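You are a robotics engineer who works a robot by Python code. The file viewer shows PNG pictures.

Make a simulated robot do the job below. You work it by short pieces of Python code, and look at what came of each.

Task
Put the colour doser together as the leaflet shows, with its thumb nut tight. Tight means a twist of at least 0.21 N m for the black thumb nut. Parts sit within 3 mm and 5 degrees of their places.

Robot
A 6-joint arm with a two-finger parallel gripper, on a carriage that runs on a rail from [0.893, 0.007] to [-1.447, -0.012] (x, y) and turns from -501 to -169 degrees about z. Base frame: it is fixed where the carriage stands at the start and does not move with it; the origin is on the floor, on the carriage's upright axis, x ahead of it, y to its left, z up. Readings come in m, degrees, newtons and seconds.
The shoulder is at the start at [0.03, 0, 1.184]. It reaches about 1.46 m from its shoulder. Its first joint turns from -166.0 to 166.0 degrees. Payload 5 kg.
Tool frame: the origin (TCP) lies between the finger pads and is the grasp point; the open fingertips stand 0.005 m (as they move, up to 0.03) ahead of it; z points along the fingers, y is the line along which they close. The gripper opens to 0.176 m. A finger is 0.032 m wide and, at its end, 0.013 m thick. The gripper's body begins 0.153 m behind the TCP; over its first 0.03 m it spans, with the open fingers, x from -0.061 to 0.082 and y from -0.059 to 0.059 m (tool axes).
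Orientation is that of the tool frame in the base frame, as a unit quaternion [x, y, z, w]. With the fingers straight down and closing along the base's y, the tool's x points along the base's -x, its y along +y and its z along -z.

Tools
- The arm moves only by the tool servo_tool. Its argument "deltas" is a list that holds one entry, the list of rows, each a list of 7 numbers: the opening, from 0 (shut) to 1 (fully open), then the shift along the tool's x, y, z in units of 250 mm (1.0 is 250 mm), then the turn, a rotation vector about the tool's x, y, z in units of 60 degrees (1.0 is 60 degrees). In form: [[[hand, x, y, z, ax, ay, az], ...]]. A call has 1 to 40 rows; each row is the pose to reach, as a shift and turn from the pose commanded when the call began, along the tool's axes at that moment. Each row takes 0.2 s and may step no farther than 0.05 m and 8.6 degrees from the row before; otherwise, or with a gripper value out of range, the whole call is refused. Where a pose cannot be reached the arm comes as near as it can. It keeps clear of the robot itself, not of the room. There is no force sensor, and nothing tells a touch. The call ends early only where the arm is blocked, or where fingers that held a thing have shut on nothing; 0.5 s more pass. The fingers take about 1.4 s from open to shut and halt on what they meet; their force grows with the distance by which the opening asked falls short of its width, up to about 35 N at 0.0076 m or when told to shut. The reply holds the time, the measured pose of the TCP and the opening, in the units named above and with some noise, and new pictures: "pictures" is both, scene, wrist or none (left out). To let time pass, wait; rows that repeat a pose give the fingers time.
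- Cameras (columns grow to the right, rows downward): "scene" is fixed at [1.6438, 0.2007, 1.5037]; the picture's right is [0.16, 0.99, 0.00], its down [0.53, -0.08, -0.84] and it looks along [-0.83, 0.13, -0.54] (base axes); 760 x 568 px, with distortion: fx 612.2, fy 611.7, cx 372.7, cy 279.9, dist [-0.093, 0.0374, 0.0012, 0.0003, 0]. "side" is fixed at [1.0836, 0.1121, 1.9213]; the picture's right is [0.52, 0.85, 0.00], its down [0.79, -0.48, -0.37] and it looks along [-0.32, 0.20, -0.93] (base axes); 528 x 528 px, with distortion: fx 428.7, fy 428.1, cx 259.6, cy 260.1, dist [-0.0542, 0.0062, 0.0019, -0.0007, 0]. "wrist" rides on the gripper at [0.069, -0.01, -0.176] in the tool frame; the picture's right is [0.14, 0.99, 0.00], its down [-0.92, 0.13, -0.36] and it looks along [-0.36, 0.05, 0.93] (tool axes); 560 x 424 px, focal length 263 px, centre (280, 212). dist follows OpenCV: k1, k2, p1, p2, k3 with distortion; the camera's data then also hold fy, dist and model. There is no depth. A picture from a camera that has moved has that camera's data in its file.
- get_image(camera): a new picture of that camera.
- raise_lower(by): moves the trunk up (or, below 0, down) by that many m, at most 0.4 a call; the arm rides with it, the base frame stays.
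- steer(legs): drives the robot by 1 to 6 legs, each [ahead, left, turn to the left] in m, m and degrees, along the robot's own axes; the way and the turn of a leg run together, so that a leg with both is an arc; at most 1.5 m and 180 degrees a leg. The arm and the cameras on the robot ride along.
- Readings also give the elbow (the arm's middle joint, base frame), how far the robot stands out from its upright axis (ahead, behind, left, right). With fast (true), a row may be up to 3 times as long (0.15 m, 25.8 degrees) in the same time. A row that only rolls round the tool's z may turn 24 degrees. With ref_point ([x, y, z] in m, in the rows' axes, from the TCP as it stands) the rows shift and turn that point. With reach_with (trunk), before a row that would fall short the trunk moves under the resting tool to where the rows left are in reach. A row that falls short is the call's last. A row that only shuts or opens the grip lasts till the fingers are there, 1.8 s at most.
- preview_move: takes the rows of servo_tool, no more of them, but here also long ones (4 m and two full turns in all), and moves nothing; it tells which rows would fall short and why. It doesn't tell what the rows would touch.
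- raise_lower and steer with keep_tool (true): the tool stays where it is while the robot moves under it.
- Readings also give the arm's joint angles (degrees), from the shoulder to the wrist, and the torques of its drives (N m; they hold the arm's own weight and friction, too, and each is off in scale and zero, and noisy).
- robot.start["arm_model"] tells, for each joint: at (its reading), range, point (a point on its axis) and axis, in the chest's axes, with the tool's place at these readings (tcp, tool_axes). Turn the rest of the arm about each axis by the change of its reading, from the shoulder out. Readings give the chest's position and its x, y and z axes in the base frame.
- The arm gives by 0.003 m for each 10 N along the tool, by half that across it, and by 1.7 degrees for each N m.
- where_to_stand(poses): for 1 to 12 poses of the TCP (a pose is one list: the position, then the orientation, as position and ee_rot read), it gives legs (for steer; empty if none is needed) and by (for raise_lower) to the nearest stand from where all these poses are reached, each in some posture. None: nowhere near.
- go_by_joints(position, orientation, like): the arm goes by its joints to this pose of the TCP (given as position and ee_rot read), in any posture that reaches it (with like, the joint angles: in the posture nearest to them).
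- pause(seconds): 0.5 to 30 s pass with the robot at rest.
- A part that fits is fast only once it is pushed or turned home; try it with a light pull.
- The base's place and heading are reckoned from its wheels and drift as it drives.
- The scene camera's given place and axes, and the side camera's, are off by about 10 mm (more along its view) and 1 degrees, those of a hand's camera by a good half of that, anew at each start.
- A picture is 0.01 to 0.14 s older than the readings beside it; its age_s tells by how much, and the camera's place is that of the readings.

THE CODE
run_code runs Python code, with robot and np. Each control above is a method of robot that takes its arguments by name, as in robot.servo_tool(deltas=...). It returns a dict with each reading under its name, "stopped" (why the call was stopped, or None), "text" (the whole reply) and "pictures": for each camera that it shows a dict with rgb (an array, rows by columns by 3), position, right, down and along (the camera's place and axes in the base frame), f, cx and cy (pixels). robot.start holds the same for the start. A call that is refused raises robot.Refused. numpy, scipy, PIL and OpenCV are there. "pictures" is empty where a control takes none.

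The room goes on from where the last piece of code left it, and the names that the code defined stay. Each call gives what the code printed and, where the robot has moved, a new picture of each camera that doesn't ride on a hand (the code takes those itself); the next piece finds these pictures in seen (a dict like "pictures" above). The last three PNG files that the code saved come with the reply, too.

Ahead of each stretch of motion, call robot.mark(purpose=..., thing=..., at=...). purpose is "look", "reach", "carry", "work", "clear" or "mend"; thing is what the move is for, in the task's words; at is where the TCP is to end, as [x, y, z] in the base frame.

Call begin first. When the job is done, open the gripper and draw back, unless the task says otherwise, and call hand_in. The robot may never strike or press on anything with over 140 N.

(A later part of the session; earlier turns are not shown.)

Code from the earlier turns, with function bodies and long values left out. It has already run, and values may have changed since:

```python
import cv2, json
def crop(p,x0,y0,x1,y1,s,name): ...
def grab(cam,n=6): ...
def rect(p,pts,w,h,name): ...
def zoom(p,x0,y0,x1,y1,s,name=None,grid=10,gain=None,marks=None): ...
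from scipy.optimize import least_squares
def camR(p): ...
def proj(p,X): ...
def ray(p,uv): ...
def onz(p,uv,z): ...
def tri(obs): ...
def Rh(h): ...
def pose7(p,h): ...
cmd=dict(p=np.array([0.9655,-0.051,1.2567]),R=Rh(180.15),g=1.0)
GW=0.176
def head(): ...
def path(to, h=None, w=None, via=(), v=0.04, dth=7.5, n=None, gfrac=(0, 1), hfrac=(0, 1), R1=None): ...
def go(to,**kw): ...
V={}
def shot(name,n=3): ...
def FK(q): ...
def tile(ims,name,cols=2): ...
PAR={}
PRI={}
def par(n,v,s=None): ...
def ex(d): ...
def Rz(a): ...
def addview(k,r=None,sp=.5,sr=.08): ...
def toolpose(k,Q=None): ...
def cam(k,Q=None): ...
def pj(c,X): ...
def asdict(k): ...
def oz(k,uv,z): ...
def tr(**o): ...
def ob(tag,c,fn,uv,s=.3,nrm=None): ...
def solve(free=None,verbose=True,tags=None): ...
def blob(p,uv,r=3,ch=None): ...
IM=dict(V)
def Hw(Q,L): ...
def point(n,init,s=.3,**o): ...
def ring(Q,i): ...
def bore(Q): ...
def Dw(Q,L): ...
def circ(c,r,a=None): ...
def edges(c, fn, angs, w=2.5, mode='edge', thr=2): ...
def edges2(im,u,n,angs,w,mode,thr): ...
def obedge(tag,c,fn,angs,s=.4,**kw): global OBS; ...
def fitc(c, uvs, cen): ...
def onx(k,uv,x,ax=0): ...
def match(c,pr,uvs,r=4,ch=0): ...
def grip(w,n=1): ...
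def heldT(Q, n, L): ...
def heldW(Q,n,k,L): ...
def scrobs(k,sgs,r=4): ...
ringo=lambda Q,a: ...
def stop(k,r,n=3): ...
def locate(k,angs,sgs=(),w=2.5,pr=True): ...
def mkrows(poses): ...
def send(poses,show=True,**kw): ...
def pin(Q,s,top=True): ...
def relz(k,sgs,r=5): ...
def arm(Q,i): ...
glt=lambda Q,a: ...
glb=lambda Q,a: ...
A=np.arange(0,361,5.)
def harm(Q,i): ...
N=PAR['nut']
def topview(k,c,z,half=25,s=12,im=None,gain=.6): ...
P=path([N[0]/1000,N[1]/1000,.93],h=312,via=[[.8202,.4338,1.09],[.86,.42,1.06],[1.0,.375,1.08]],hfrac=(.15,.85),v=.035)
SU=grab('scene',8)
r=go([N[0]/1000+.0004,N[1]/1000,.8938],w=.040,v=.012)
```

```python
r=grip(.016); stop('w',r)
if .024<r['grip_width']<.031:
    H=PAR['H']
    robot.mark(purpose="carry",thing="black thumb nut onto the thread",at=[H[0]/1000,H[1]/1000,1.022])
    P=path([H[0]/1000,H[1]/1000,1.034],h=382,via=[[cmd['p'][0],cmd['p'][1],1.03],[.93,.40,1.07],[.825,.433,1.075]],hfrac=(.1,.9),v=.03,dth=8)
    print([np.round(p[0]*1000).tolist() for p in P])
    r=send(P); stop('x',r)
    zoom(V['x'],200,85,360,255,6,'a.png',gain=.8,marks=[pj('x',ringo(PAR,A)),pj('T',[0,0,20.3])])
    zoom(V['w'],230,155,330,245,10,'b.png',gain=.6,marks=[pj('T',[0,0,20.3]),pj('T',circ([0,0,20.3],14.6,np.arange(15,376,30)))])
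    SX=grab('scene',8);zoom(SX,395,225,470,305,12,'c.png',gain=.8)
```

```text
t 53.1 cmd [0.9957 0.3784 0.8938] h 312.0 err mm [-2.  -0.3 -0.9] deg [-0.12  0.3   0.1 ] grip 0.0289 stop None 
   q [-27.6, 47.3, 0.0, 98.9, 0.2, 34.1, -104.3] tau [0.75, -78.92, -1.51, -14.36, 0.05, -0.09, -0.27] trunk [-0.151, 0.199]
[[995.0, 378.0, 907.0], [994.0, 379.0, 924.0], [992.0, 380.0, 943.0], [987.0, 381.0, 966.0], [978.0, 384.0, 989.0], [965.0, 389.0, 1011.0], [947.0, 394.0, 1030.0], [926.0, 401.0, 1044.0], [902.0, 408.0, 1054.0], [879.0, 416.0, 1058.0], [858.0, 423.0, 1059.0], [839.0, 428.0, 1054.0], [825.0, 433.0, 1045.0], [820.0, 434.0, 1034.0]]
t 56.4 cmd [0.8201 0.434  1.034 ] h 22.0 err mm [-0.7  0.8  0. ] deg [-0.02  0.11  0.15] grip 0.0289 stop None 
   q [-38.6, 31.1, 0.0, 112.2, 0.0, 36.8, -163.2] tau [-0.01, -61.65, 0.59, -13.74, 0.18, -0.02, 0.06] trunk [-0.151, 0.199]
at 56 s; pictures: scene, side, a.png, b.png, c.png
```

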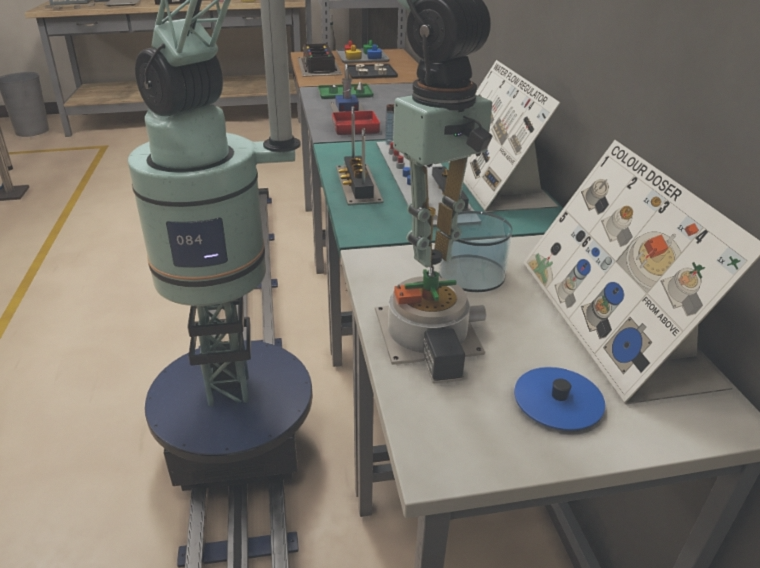

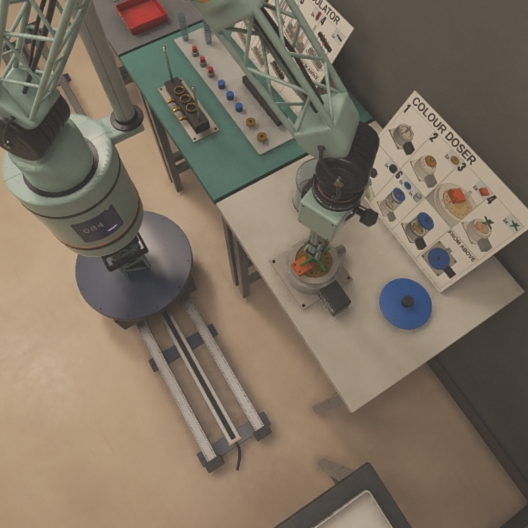

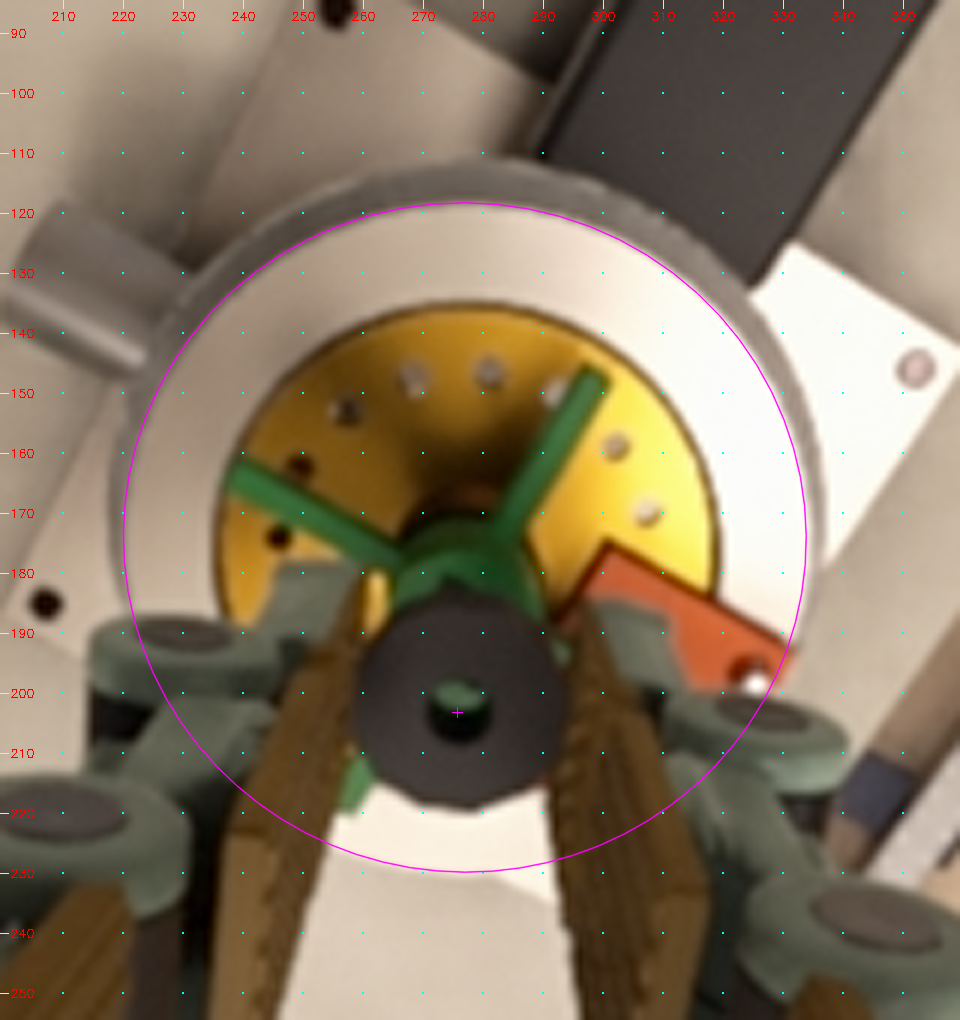

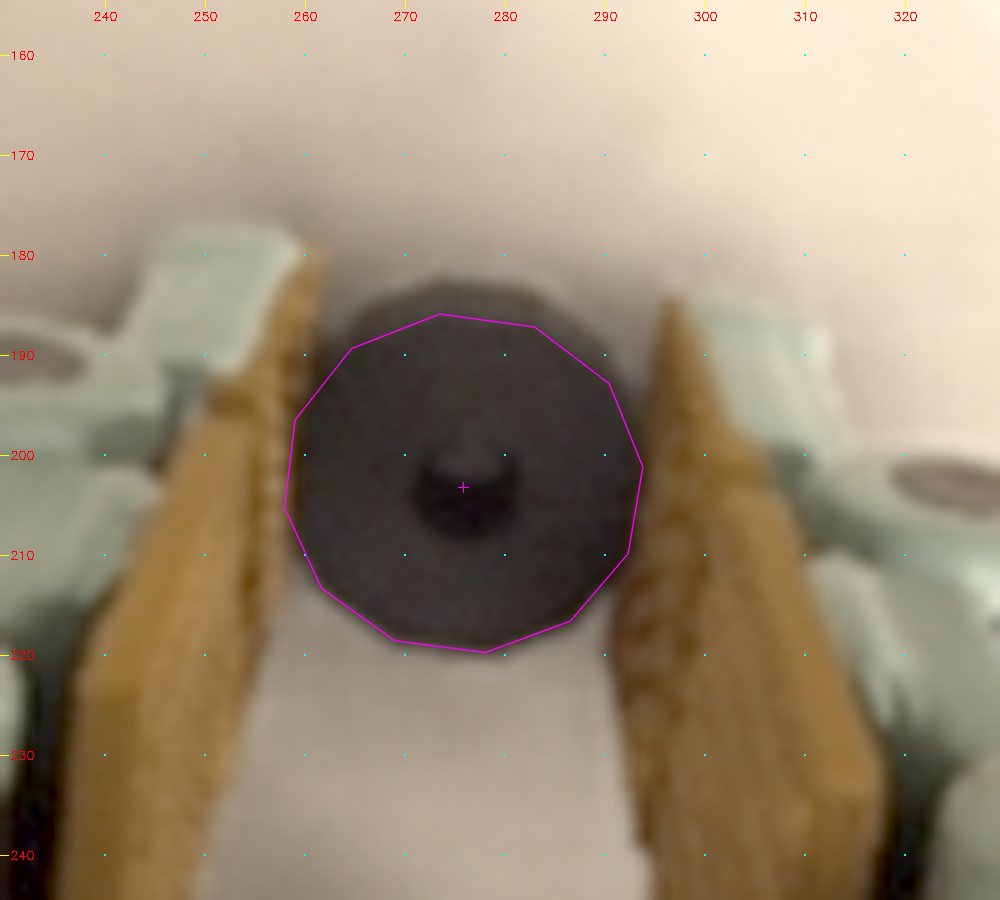

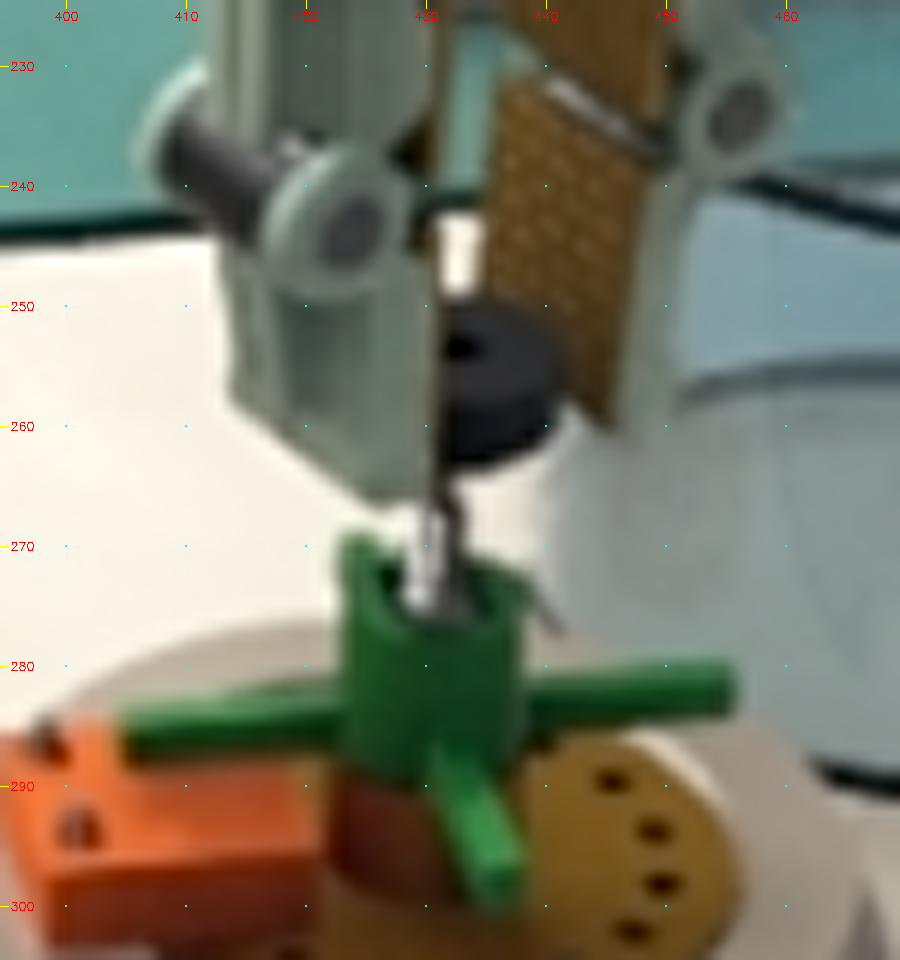

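```python
PAR.pop('gl',None)
scrobs('x',[(1,1),(-1,1)],4)
ob('scr','x',lambda Q:Hw(Q,[Q['hs'][0],-Q['hs'][0],Q['hs'][1]]),(352.2,145.9),.3)
obedge('ringo','x',ringo,np.r_[-60:100:6],w=1.5)
ob('tip','t',lambda Q:Hw(Q,[0,0,Q['tipz'][0]]),(274.9,210.5),.3)
ob('tip','r',lambda Q:Hw(Q,[0,0,Q['tipz'][0]]),(275.8,199),.3)
par('hn',[0,0,-20,0,0,0],[3,3,.8,.3,.3,2])
ob('hn','T',lambda Q:heldT(Q,'hn',[0,0,0]),(276.1,203.3),.2)
ob('hn','S',lambda Q:heldW(Q,'hn','x',[0,0,0]),(432.2,253.3),.4)
solve(verbose=['wc','H','vx','hn','tipz','ringo'])
b=heldW(PAR,'hn','x',[0,0,-15])[0]; e=PAR['H'][:2]-b[:2]; print(b,e)
for uv in [(272.7,182.4),(281.5,183.2)]:
    p=asdict('T'); d=ray(p,uv); print(p['position']+d*(14.3-p['position'][0])/d[0])
```

```text
screw x (1, 1) [255.4  85.7] [0.15 0.03]
screw x (-1, 1) [207.1 184.8] [0.07 0.41]
cost 106.7 n 956
  wc [  70.44   -6.55 -180.18    0.12   -0.03   -0.13] +- [0.3  0.25 0.68 0.05 0.06 0.07]
  H [820.19 433.95   0.4 ] +- [0.2  0.2  0.08]
  tipz [989.47] +- [0.75]
  ringo [ 62.15 932.55] +- [0.11 0.69]
  vx [-0.08  0.59 -0.43 -0.09  0.08  0.09] +- [0.33 0.31 0.5  0.07 0.07 0.07]
  hn [ -0.19   0.22 -19.77   0.     0.     0.  ] +- [0.35 0.19 0.68 0.3  0.3  2.  ]
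  big: []
[820.2313 434.3918 998.8041] [-0.04   -0.4421]
[14.3    -4.6915 29.8821]
[14.3     2.6193 31.198 ]
at 56 s; pictures: none, as the robot has not moved
```

```python
def loc2(k):
    h=head(); PRI['v'+k][1][2]=4
    for sg in [(1,1),(-1,1),(-1,-1),(1,-1)]:
        a=(np.degrees(np.arctan2(sg[1],sg[0]))-h+180)%360-180
        if abs(a)<116:
            fn=lambda Q,sg=sg:Hw(Q,[sg[0]*Q['hs'][0],sg[1]*Q['hs'][0],Q['hs'][1]])
            f2=lambda Q,a,fn=fn:circ(fn(Q)[0],4.2,a)
            aa,uv,n=edges(k,f2,np.arange(0,360,15),w=2.2,thr=1)
            if len(aa)>14:
                d=((uv-pj(k,f2(PAR,aa)))*n).sum(1); s=least_squares(lambda x:n@x[:2]+x[2]-d,[0,0,0],loss='soft_l1',f_scale=.2)
                ob('scr',k,fn,pj(k,fn(PAR))[0]+s.x[:2],.25)
    for it in range(3):
        obedge('ringo',k,ringo,h+np.r_[-90:91:5],w=2 if it==0 else 1.3); solve(free=['v'+k],tags=lambda o:o[1]==k,verbose=False)
    print(k,'dev',PAR['v'+k].round(2),'nut top',heldW(PAR,'hn',k,[0,0,0])[0].round(2))
r=go([cmd['p'][0],cmd['p'][1]-.0004,1.0205],v=.004); stop('y',r); loc2('y')
zoom(V['y'],230,155,330,245,10,'a.png',gain=.6,marks=[pj('T',[0,0,20.3]),pj('T',circ([0,0,20.3],14.6,np.arange(15,376,30)))])
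p=grab('scene',8);zoom(p,395,225,470,305,12,'b.png',gain=.8)
```

```text
t 57.6 cmd [0.8201 0.4336 1.0205] h 22.0 err mm [-1.4  1.8 -1.8] deg [-0.02  0.11  0.15] grip 0.0289 stop None 
   q [-38.6, 32.0, 0.0, 112.7, 0.0, 35.4, -163.3] tau [0.21, -63.89, -0.39, -12.61, 0.25, -0.09, 0.14] trunk [-0.151, 0.199]
y dev [-0.    1.02 -1.04 -0.09  0.11  0.08] nut top [820.32 434.45 999.69]
at 58 s; pictures: scene, side, a.png, b.png
```

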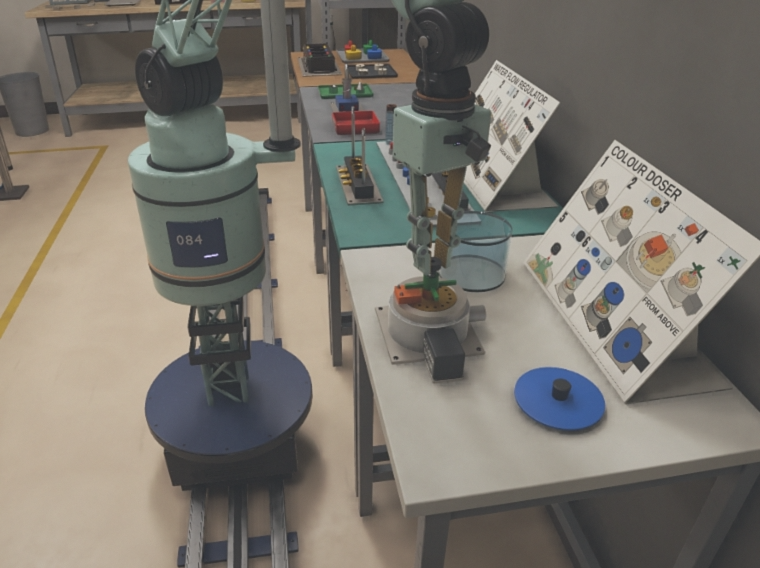

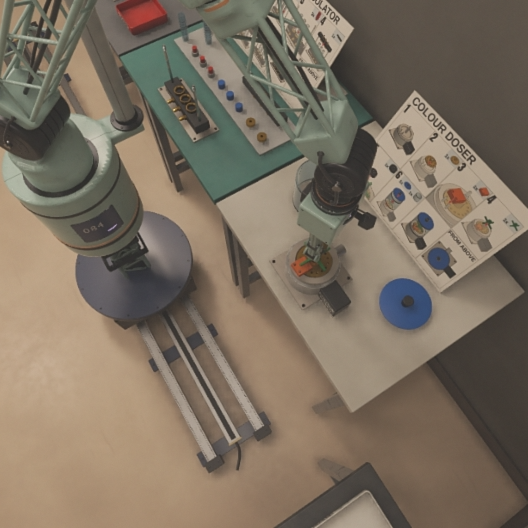

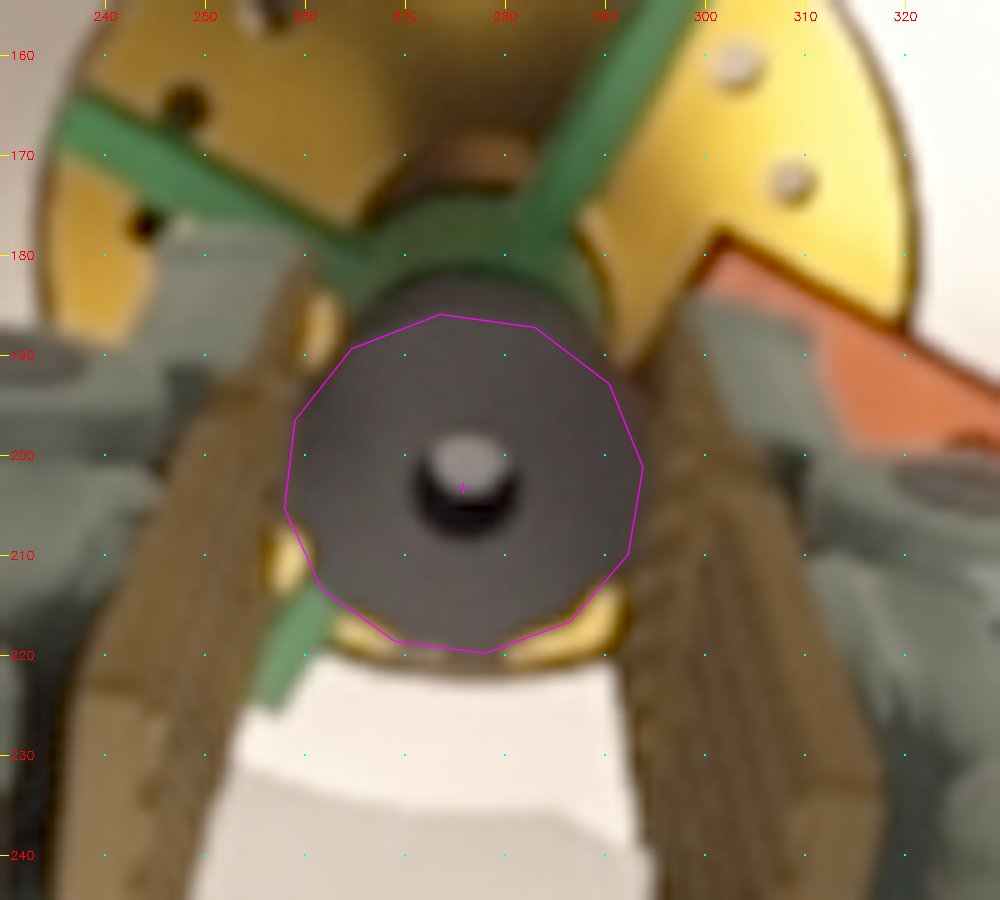

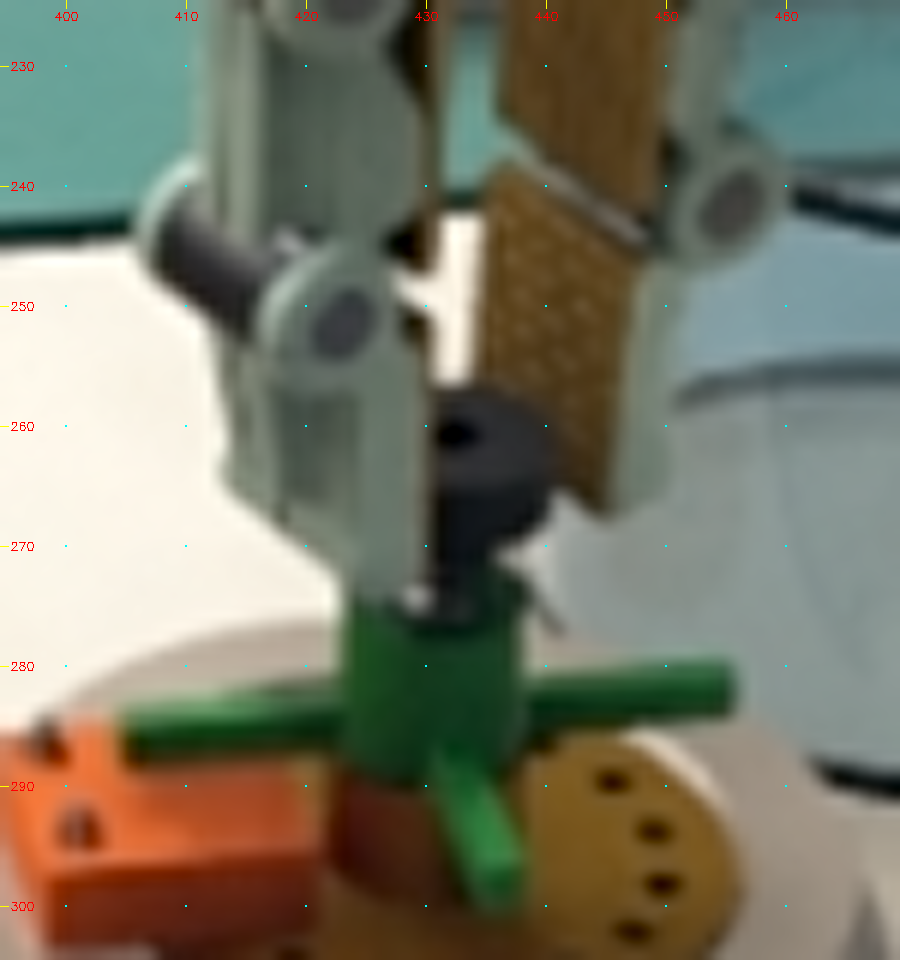

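```python
r=go([cmd['p'][0],cmd['p'][1],1.0155],v=.003); stop('z',r); loc2('z')
zoom(V['z'],230,155,330,245,10,'a.png',gain=.6,marks=[pj('T',[0,0,20.3]),pj('T',circ([0,0,20.3],14.6,np.arange(15,376,30)))])
p=grab('scene',8);zoom(p,395,225,470,305,12,'b.png',gain=.8)
```

```text
t 58.3 cmd [0.8201 0.4336 1.0155] h 22.0 err mm [-1.2 -0.5  0.1] deg [-0.13  0.09  0.15] grip 0.0289 stop None 
   q [-38.6, 32.3, 0.0, 112.8, -0.1, 35.0, -163.2] tau [0.82, -65.15, -0.45, -15.3, 0.1, -0.04, -0.19] trunk [-0.151, 0.199]
z dev [-0.26  0.61 -0.98 -0.15  0.08  0.07] nut top [820.08 434.02 994.75]
at 58 s; pictures: scene, side, a.png, b.png
```

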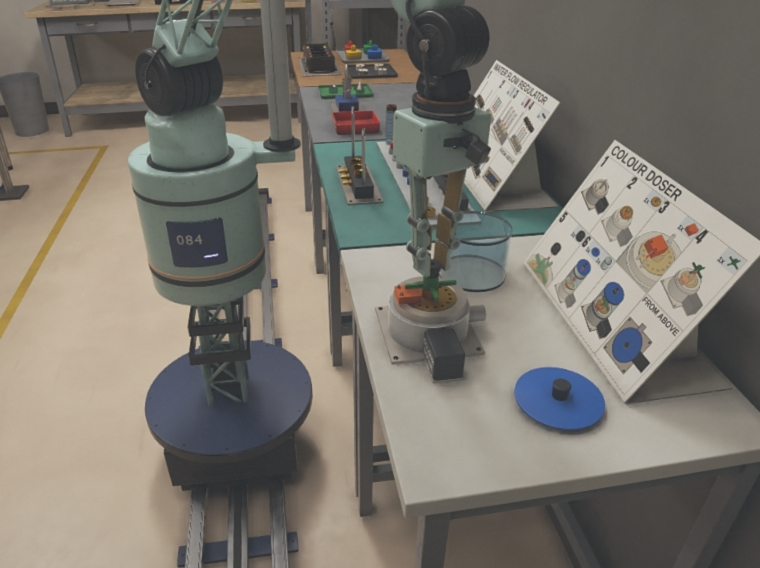

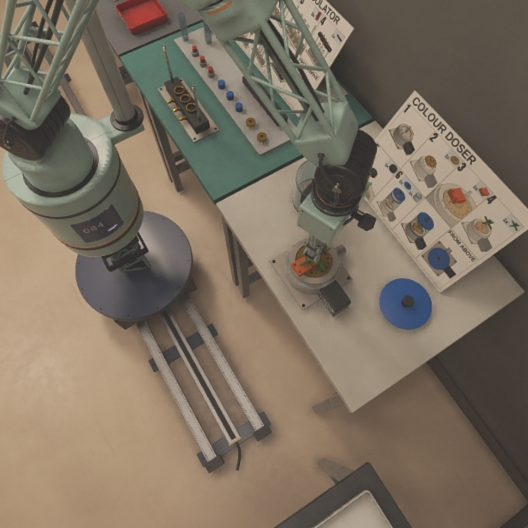

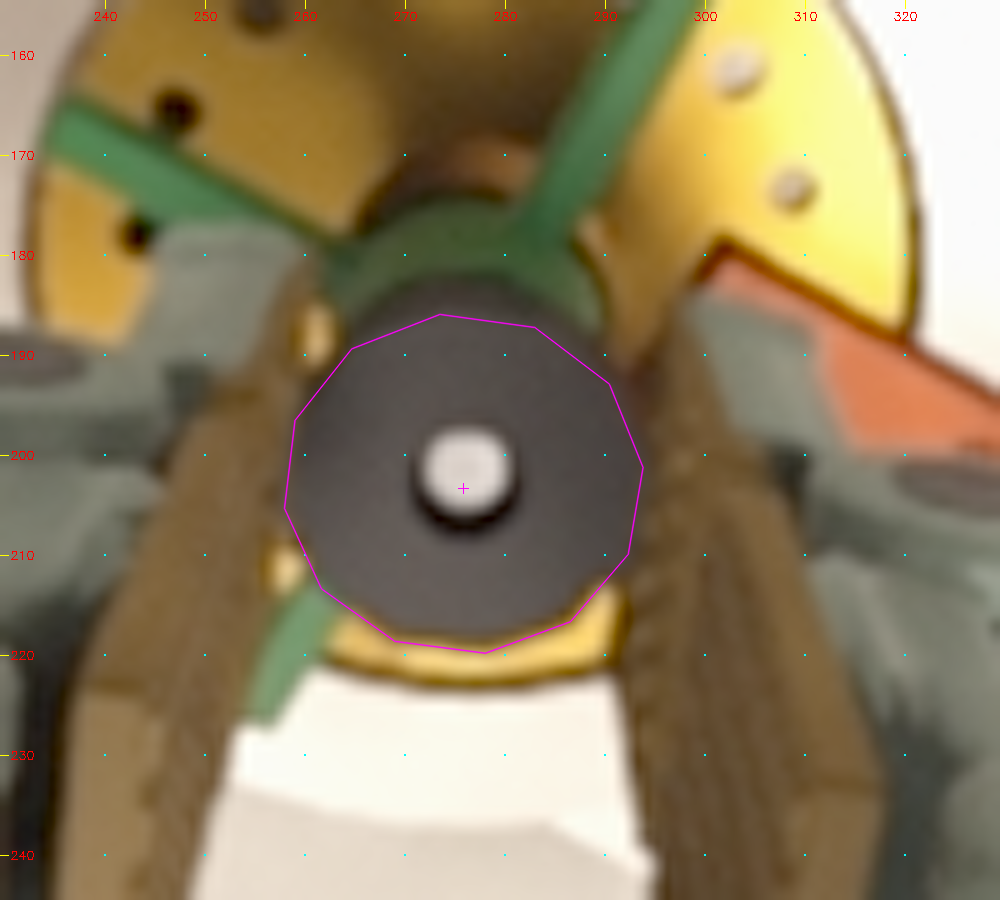

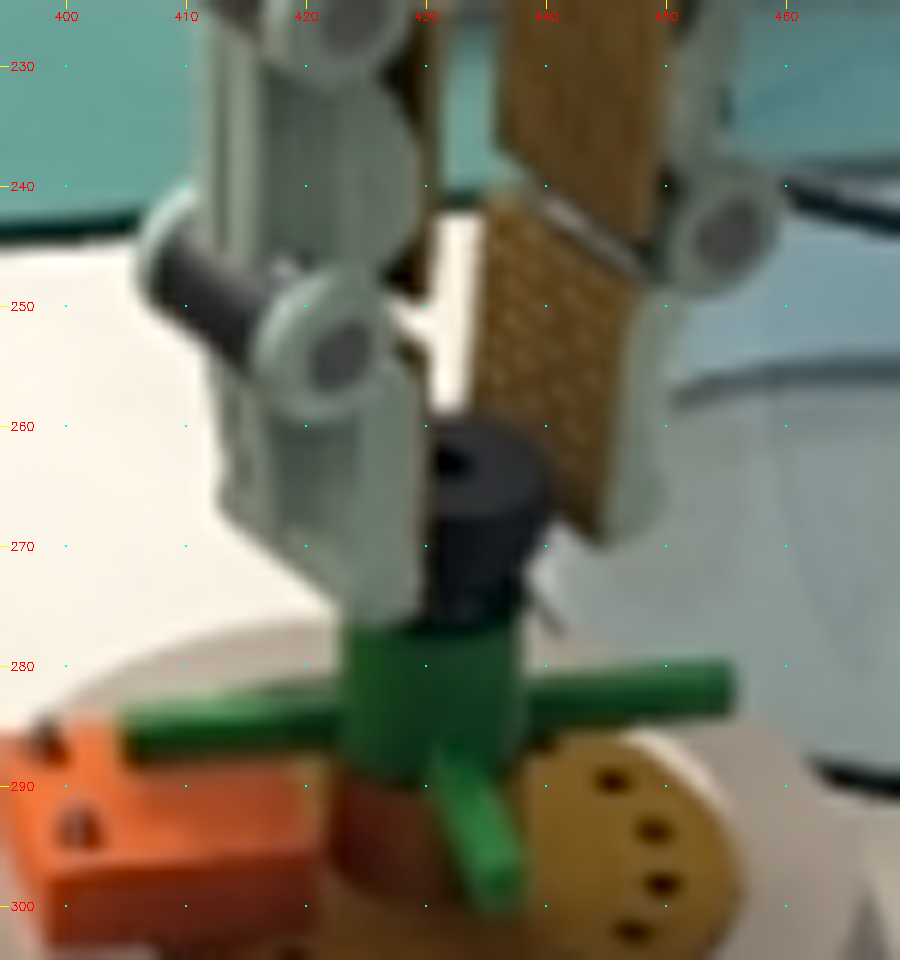

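```python
robot.mark(purpose="work",thing="black thumb nut: screw it tight",at=[.8201,.4336,1.010])
r=go([cmd['p'][0],cmd['p'][1],1.0108],v=.003); stop('z1',r); loc2('z1')
def nutpics(k):
    zoom(V[k],230,155,330,245,10,'a.png',gain=.6,marks=[pj('T',[0,0,20.3]),pj('T',circ([0,0,20.3],14.6,np.arange(15,376,30)))])
    p=grab('scene',8);zoom(p,395,225,470,305,12,'b.png',gain=.8)
nutpics('z1')
```

```text
t 58.9 cmd [0.8201 0.4336 1.0108] h 22.0 err mm [-1.2 -0.5  4.7] deg [-0.13  0.09  0.15] grip 0.0289 stop None 
   q [-38.6, 32.4, 0.0, 112.8, -0.1, 34.9, -163.2] tau [0.34, -53.98, -0.76, -12.54, 0.34, -0.27, -0.06] trunk [-0.151, 0.199]
z1 dev [-0.24  0.55  3.44 -0.14  0.06  0.1 ] nut top [820.11 433.97 994.47]
at 59 s; pictures: scene, side, a.png, b.png
```

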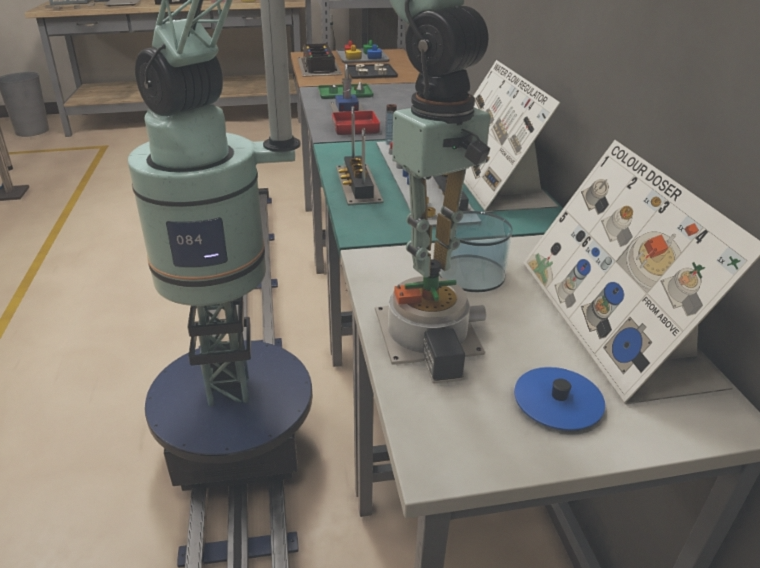

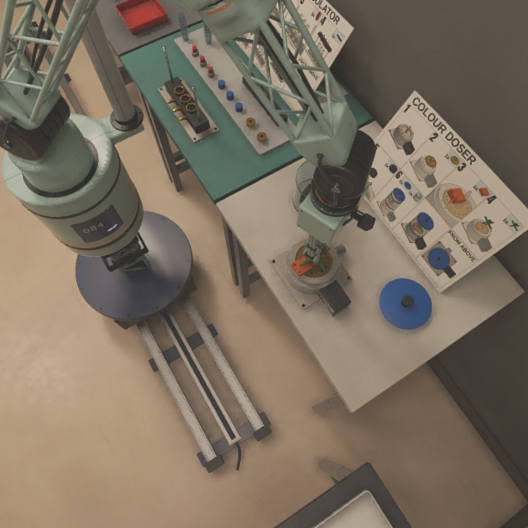

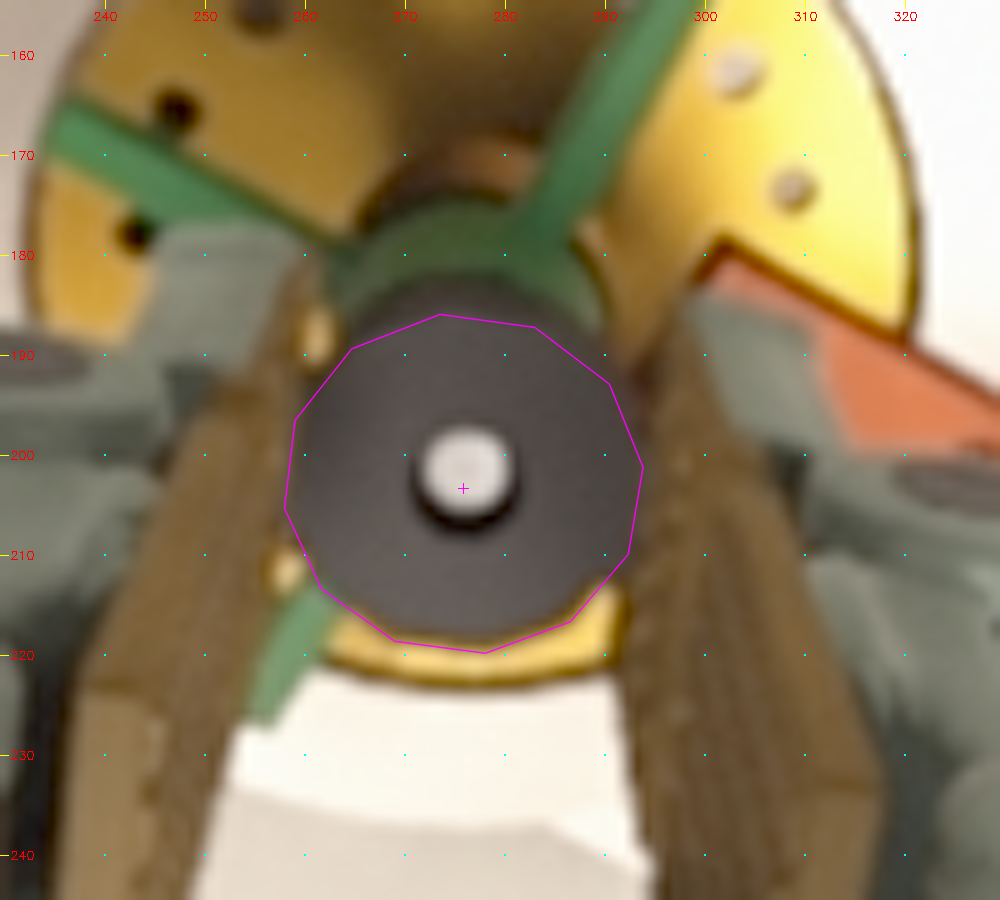

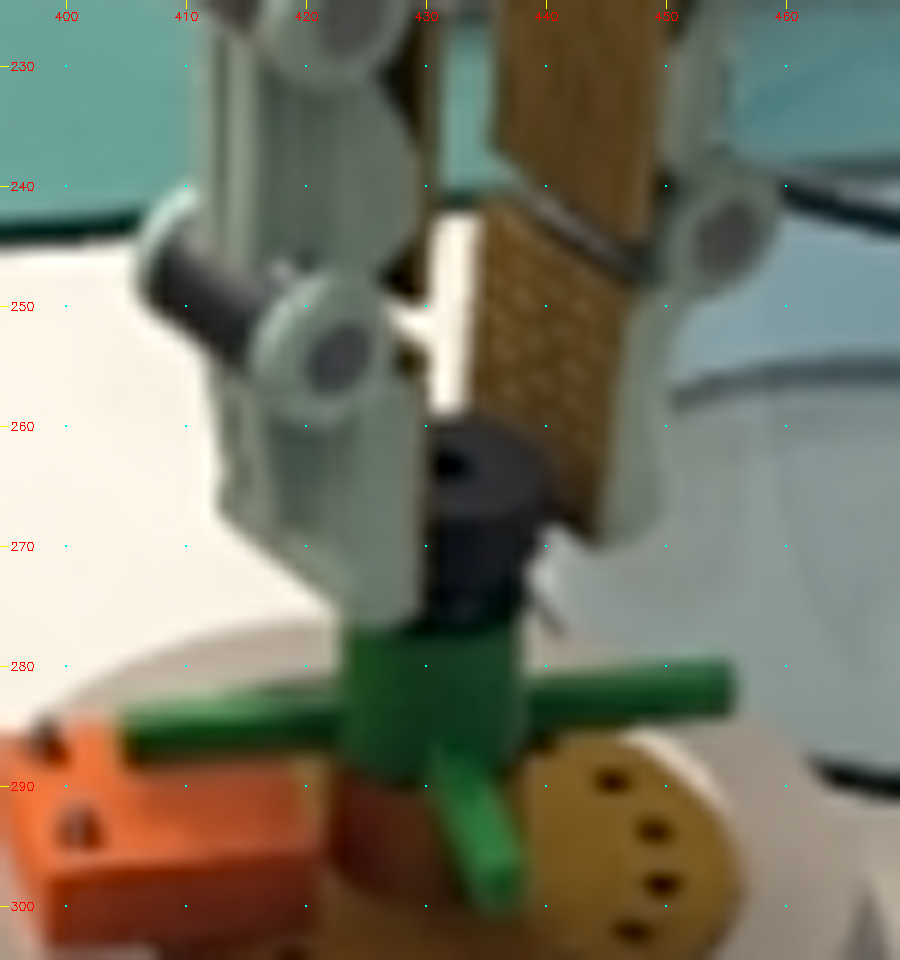

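```python
def turn(d,dz=0,w=None,step=20):
    h0=head(); g=cmd['g'] if w is None else w/GW; P=[]; p=cmd['p']+[0,0,dz]; a0=0
    if dz!=0 or w is not None:
        a0=np.sign(d)*min(8,abs(d)); P.append((p,Rh(h0+a0),g))
    n=int(np.ceil(abs(d-a0)/step))
    P+=[(p,Rh(h0+a0+(d-a0)*(i+1)/n),g) for i in range(n)]
    return P
r=send(turn(-168,dz=.0012,w=.0245)); stop('z2',r); loc2('z2'); nutpics('z2')
```

```text
t 61.4 cmd [0.8201 0.4336 1.012 ] h 214.0 err mm [-1.2  0.9  1.8] deg [ 0.13 -0.44  0.19] grip 0.0285 stop None 
   q [-38.7, 32.3, 0.0, 113.2, -0.3, 34.1, 5.1] tau [-3.08, -58.92, -0.24, -12.94, 1.2, -0.1, -0.06] trunk [-0.151, 0.199]
z2 dev [-0.07  0.2   0.66  0.13 -0.43  0.14] nut top [819.91 433.91 992.89]
at 61 s; pictures: scene, side, a.png, b.png
```

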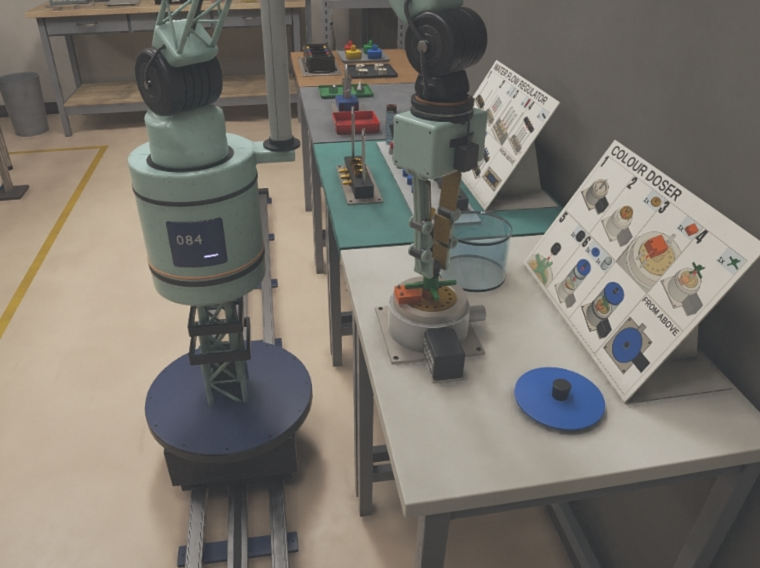

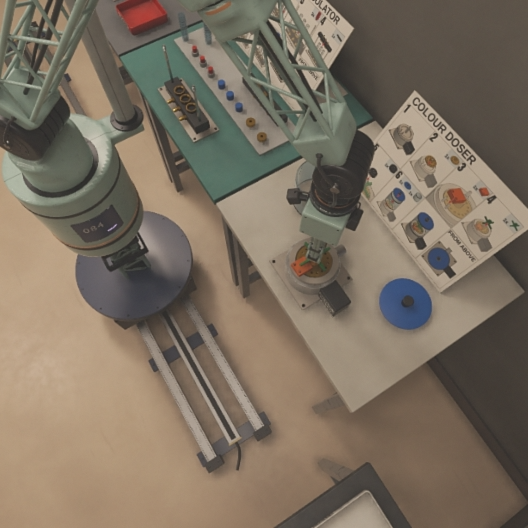

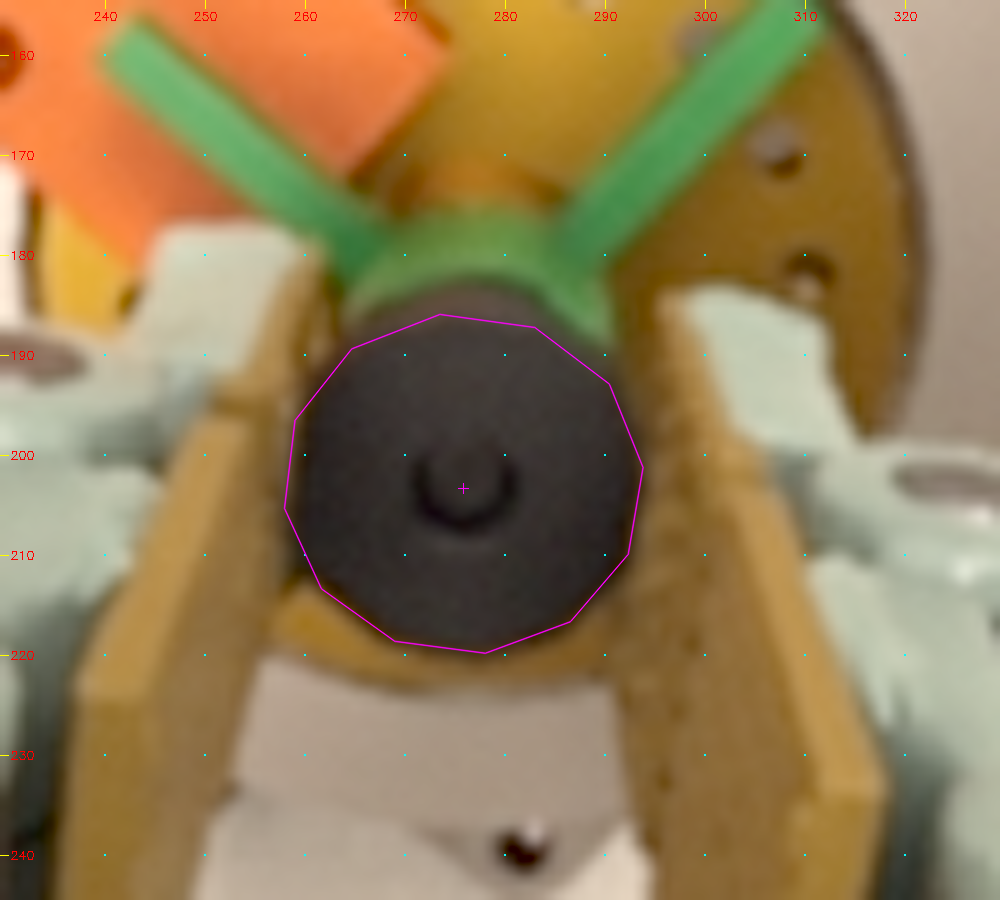

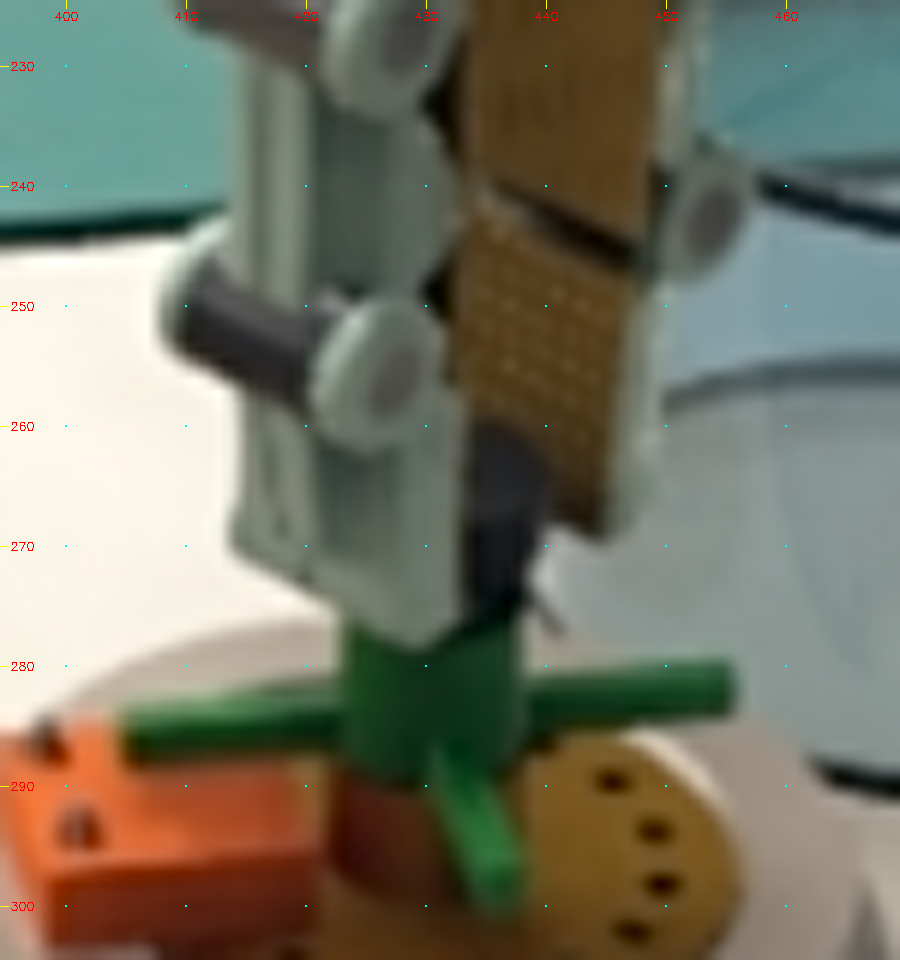

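```python
P=turn(-162,dz=-.001); P=[(p+[.0002,-.0003,0],R,g) for p,R,g in P]
r=send(P); stop('z3',r); loc2('z3'); nutpics('z3')
```

```text
t 63.8 cmd [0.8203 0.4333 1.011 ] h 52.0 err mm [-0.9  1.2  2. ] deg [-0.   -0.26 -0.05] grip 0.0282 stop None 
   q [-38.7, 32.4, 0.0, 113.1, -0.4, 34.4, 167.2] tau [0.34, -60.04, -0.77, -10.75, 0.66, 0.64, -0.11] trunk [-0.151, 0.199]
z3 dev [-0.44  0.93  1.24 -0.14 -0.29 -0.01] nut top [820.25 434.19 992.48]
at 64 s; pictures: scene, side, a.png, b.png
```

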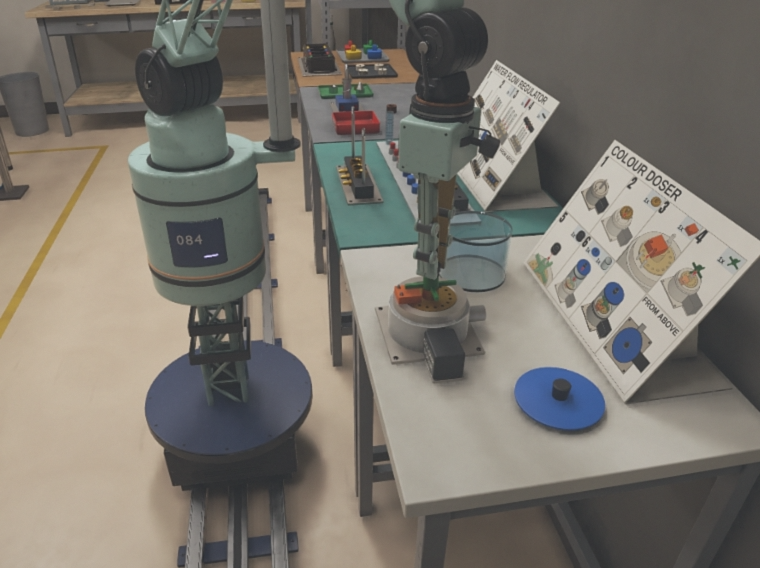

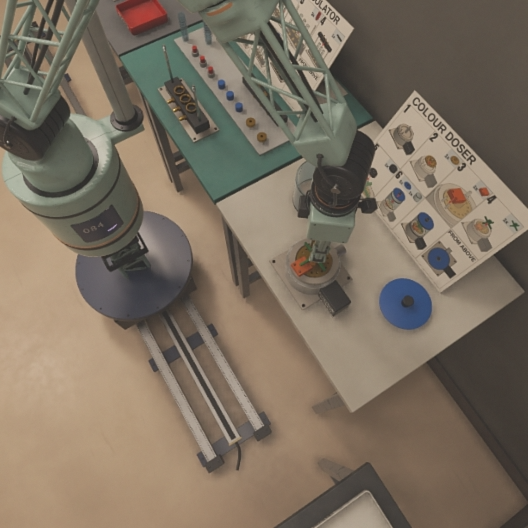

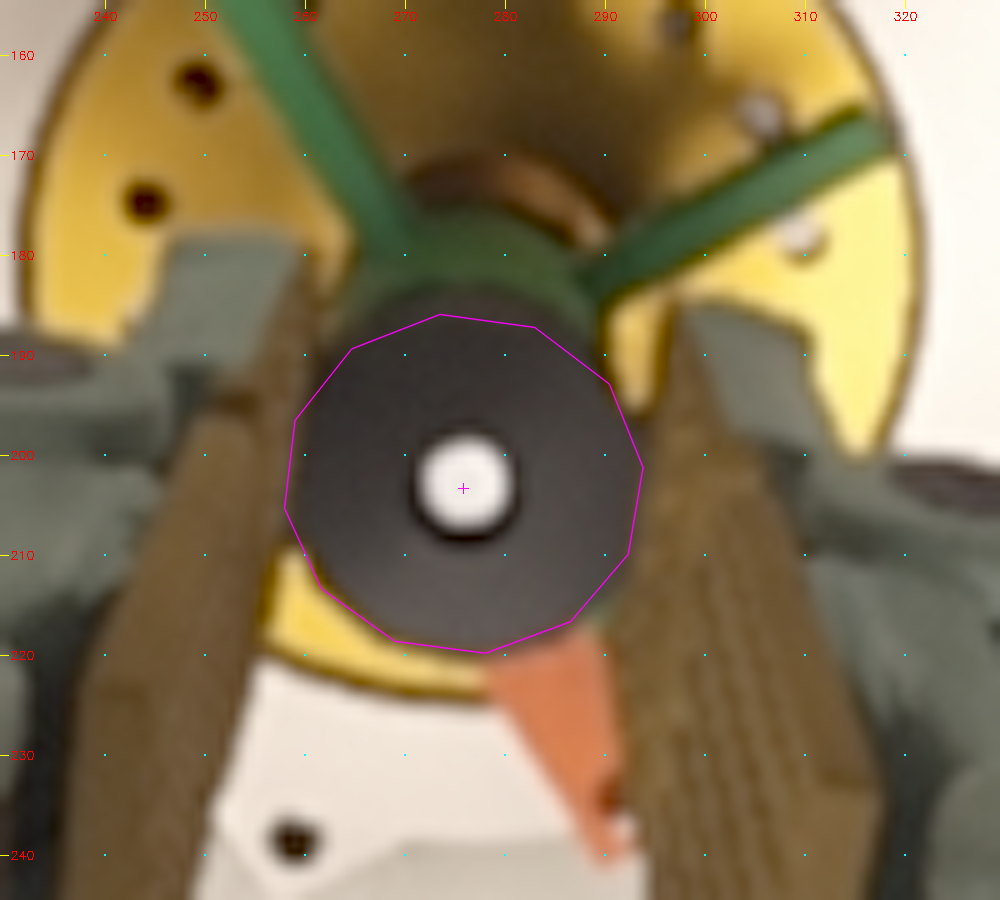

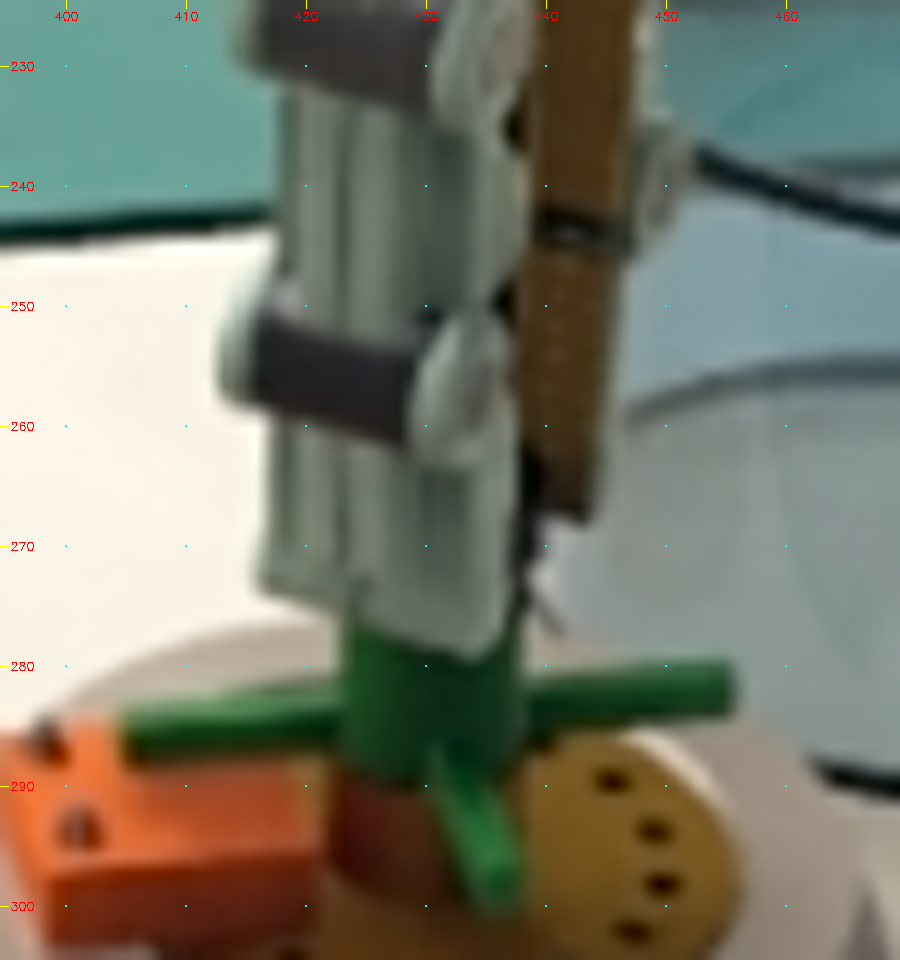

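```python
r=grip(.042)
r=send(turn(330,dz=.0015,step=23.5)); stop('z4',r); loc2('z4')
a=zoom(V['z4'],245,172,310,232,10,gain=.6,marks=[pj('T',[0,0,20.3]),pj('T',circ([0,0,20.3],14.6,np.arange(15,376,30)))])
SZ4=grab('scene',8); b=zoom(SZ4,405,245,459,295,12,gain=.7,marks=[pj('S',Hw(PAR,[0,0,992.4]))])
tile([a,b],'a.png')
```

```text
t 64.6 cmd [0.8203 0.4333 1.011 ] h 52.0 err mm [-1.8  1.1 -0. ] deg [-0.   -0.26 -0.05] grip 0.0426 stop None 
   q [-38.7, 32.5, 0.0, 113.3, -0.3, 34.0, 167.1] tau [0.27, -65.08, -1.08, -14.3, 0.24, -0.21, -0.36] trunk [-0.151, 0.199]
t 68.9 cmd [0.8203 0.4333 1.0125] h 22.0 err mm [-1.3  1.   0.4] deg [0.11 0.02 0.26] grip 0.0426 stop None 
   q [-38.5, 32.4, 0.0, 113.1, 0.0, 34.4, -163.6] tau [-1.05, -64.26, 0.16, -13.43, 0.29, -0.14, -0.28] trunk [-0.151, 0.199]
z4 dev [-0.3   0.32 -0.42  0.05  0.01  0.3 ] nut top [820.26 433.5  992.31]
at 69 s; pictures: scene, side, a.png
```

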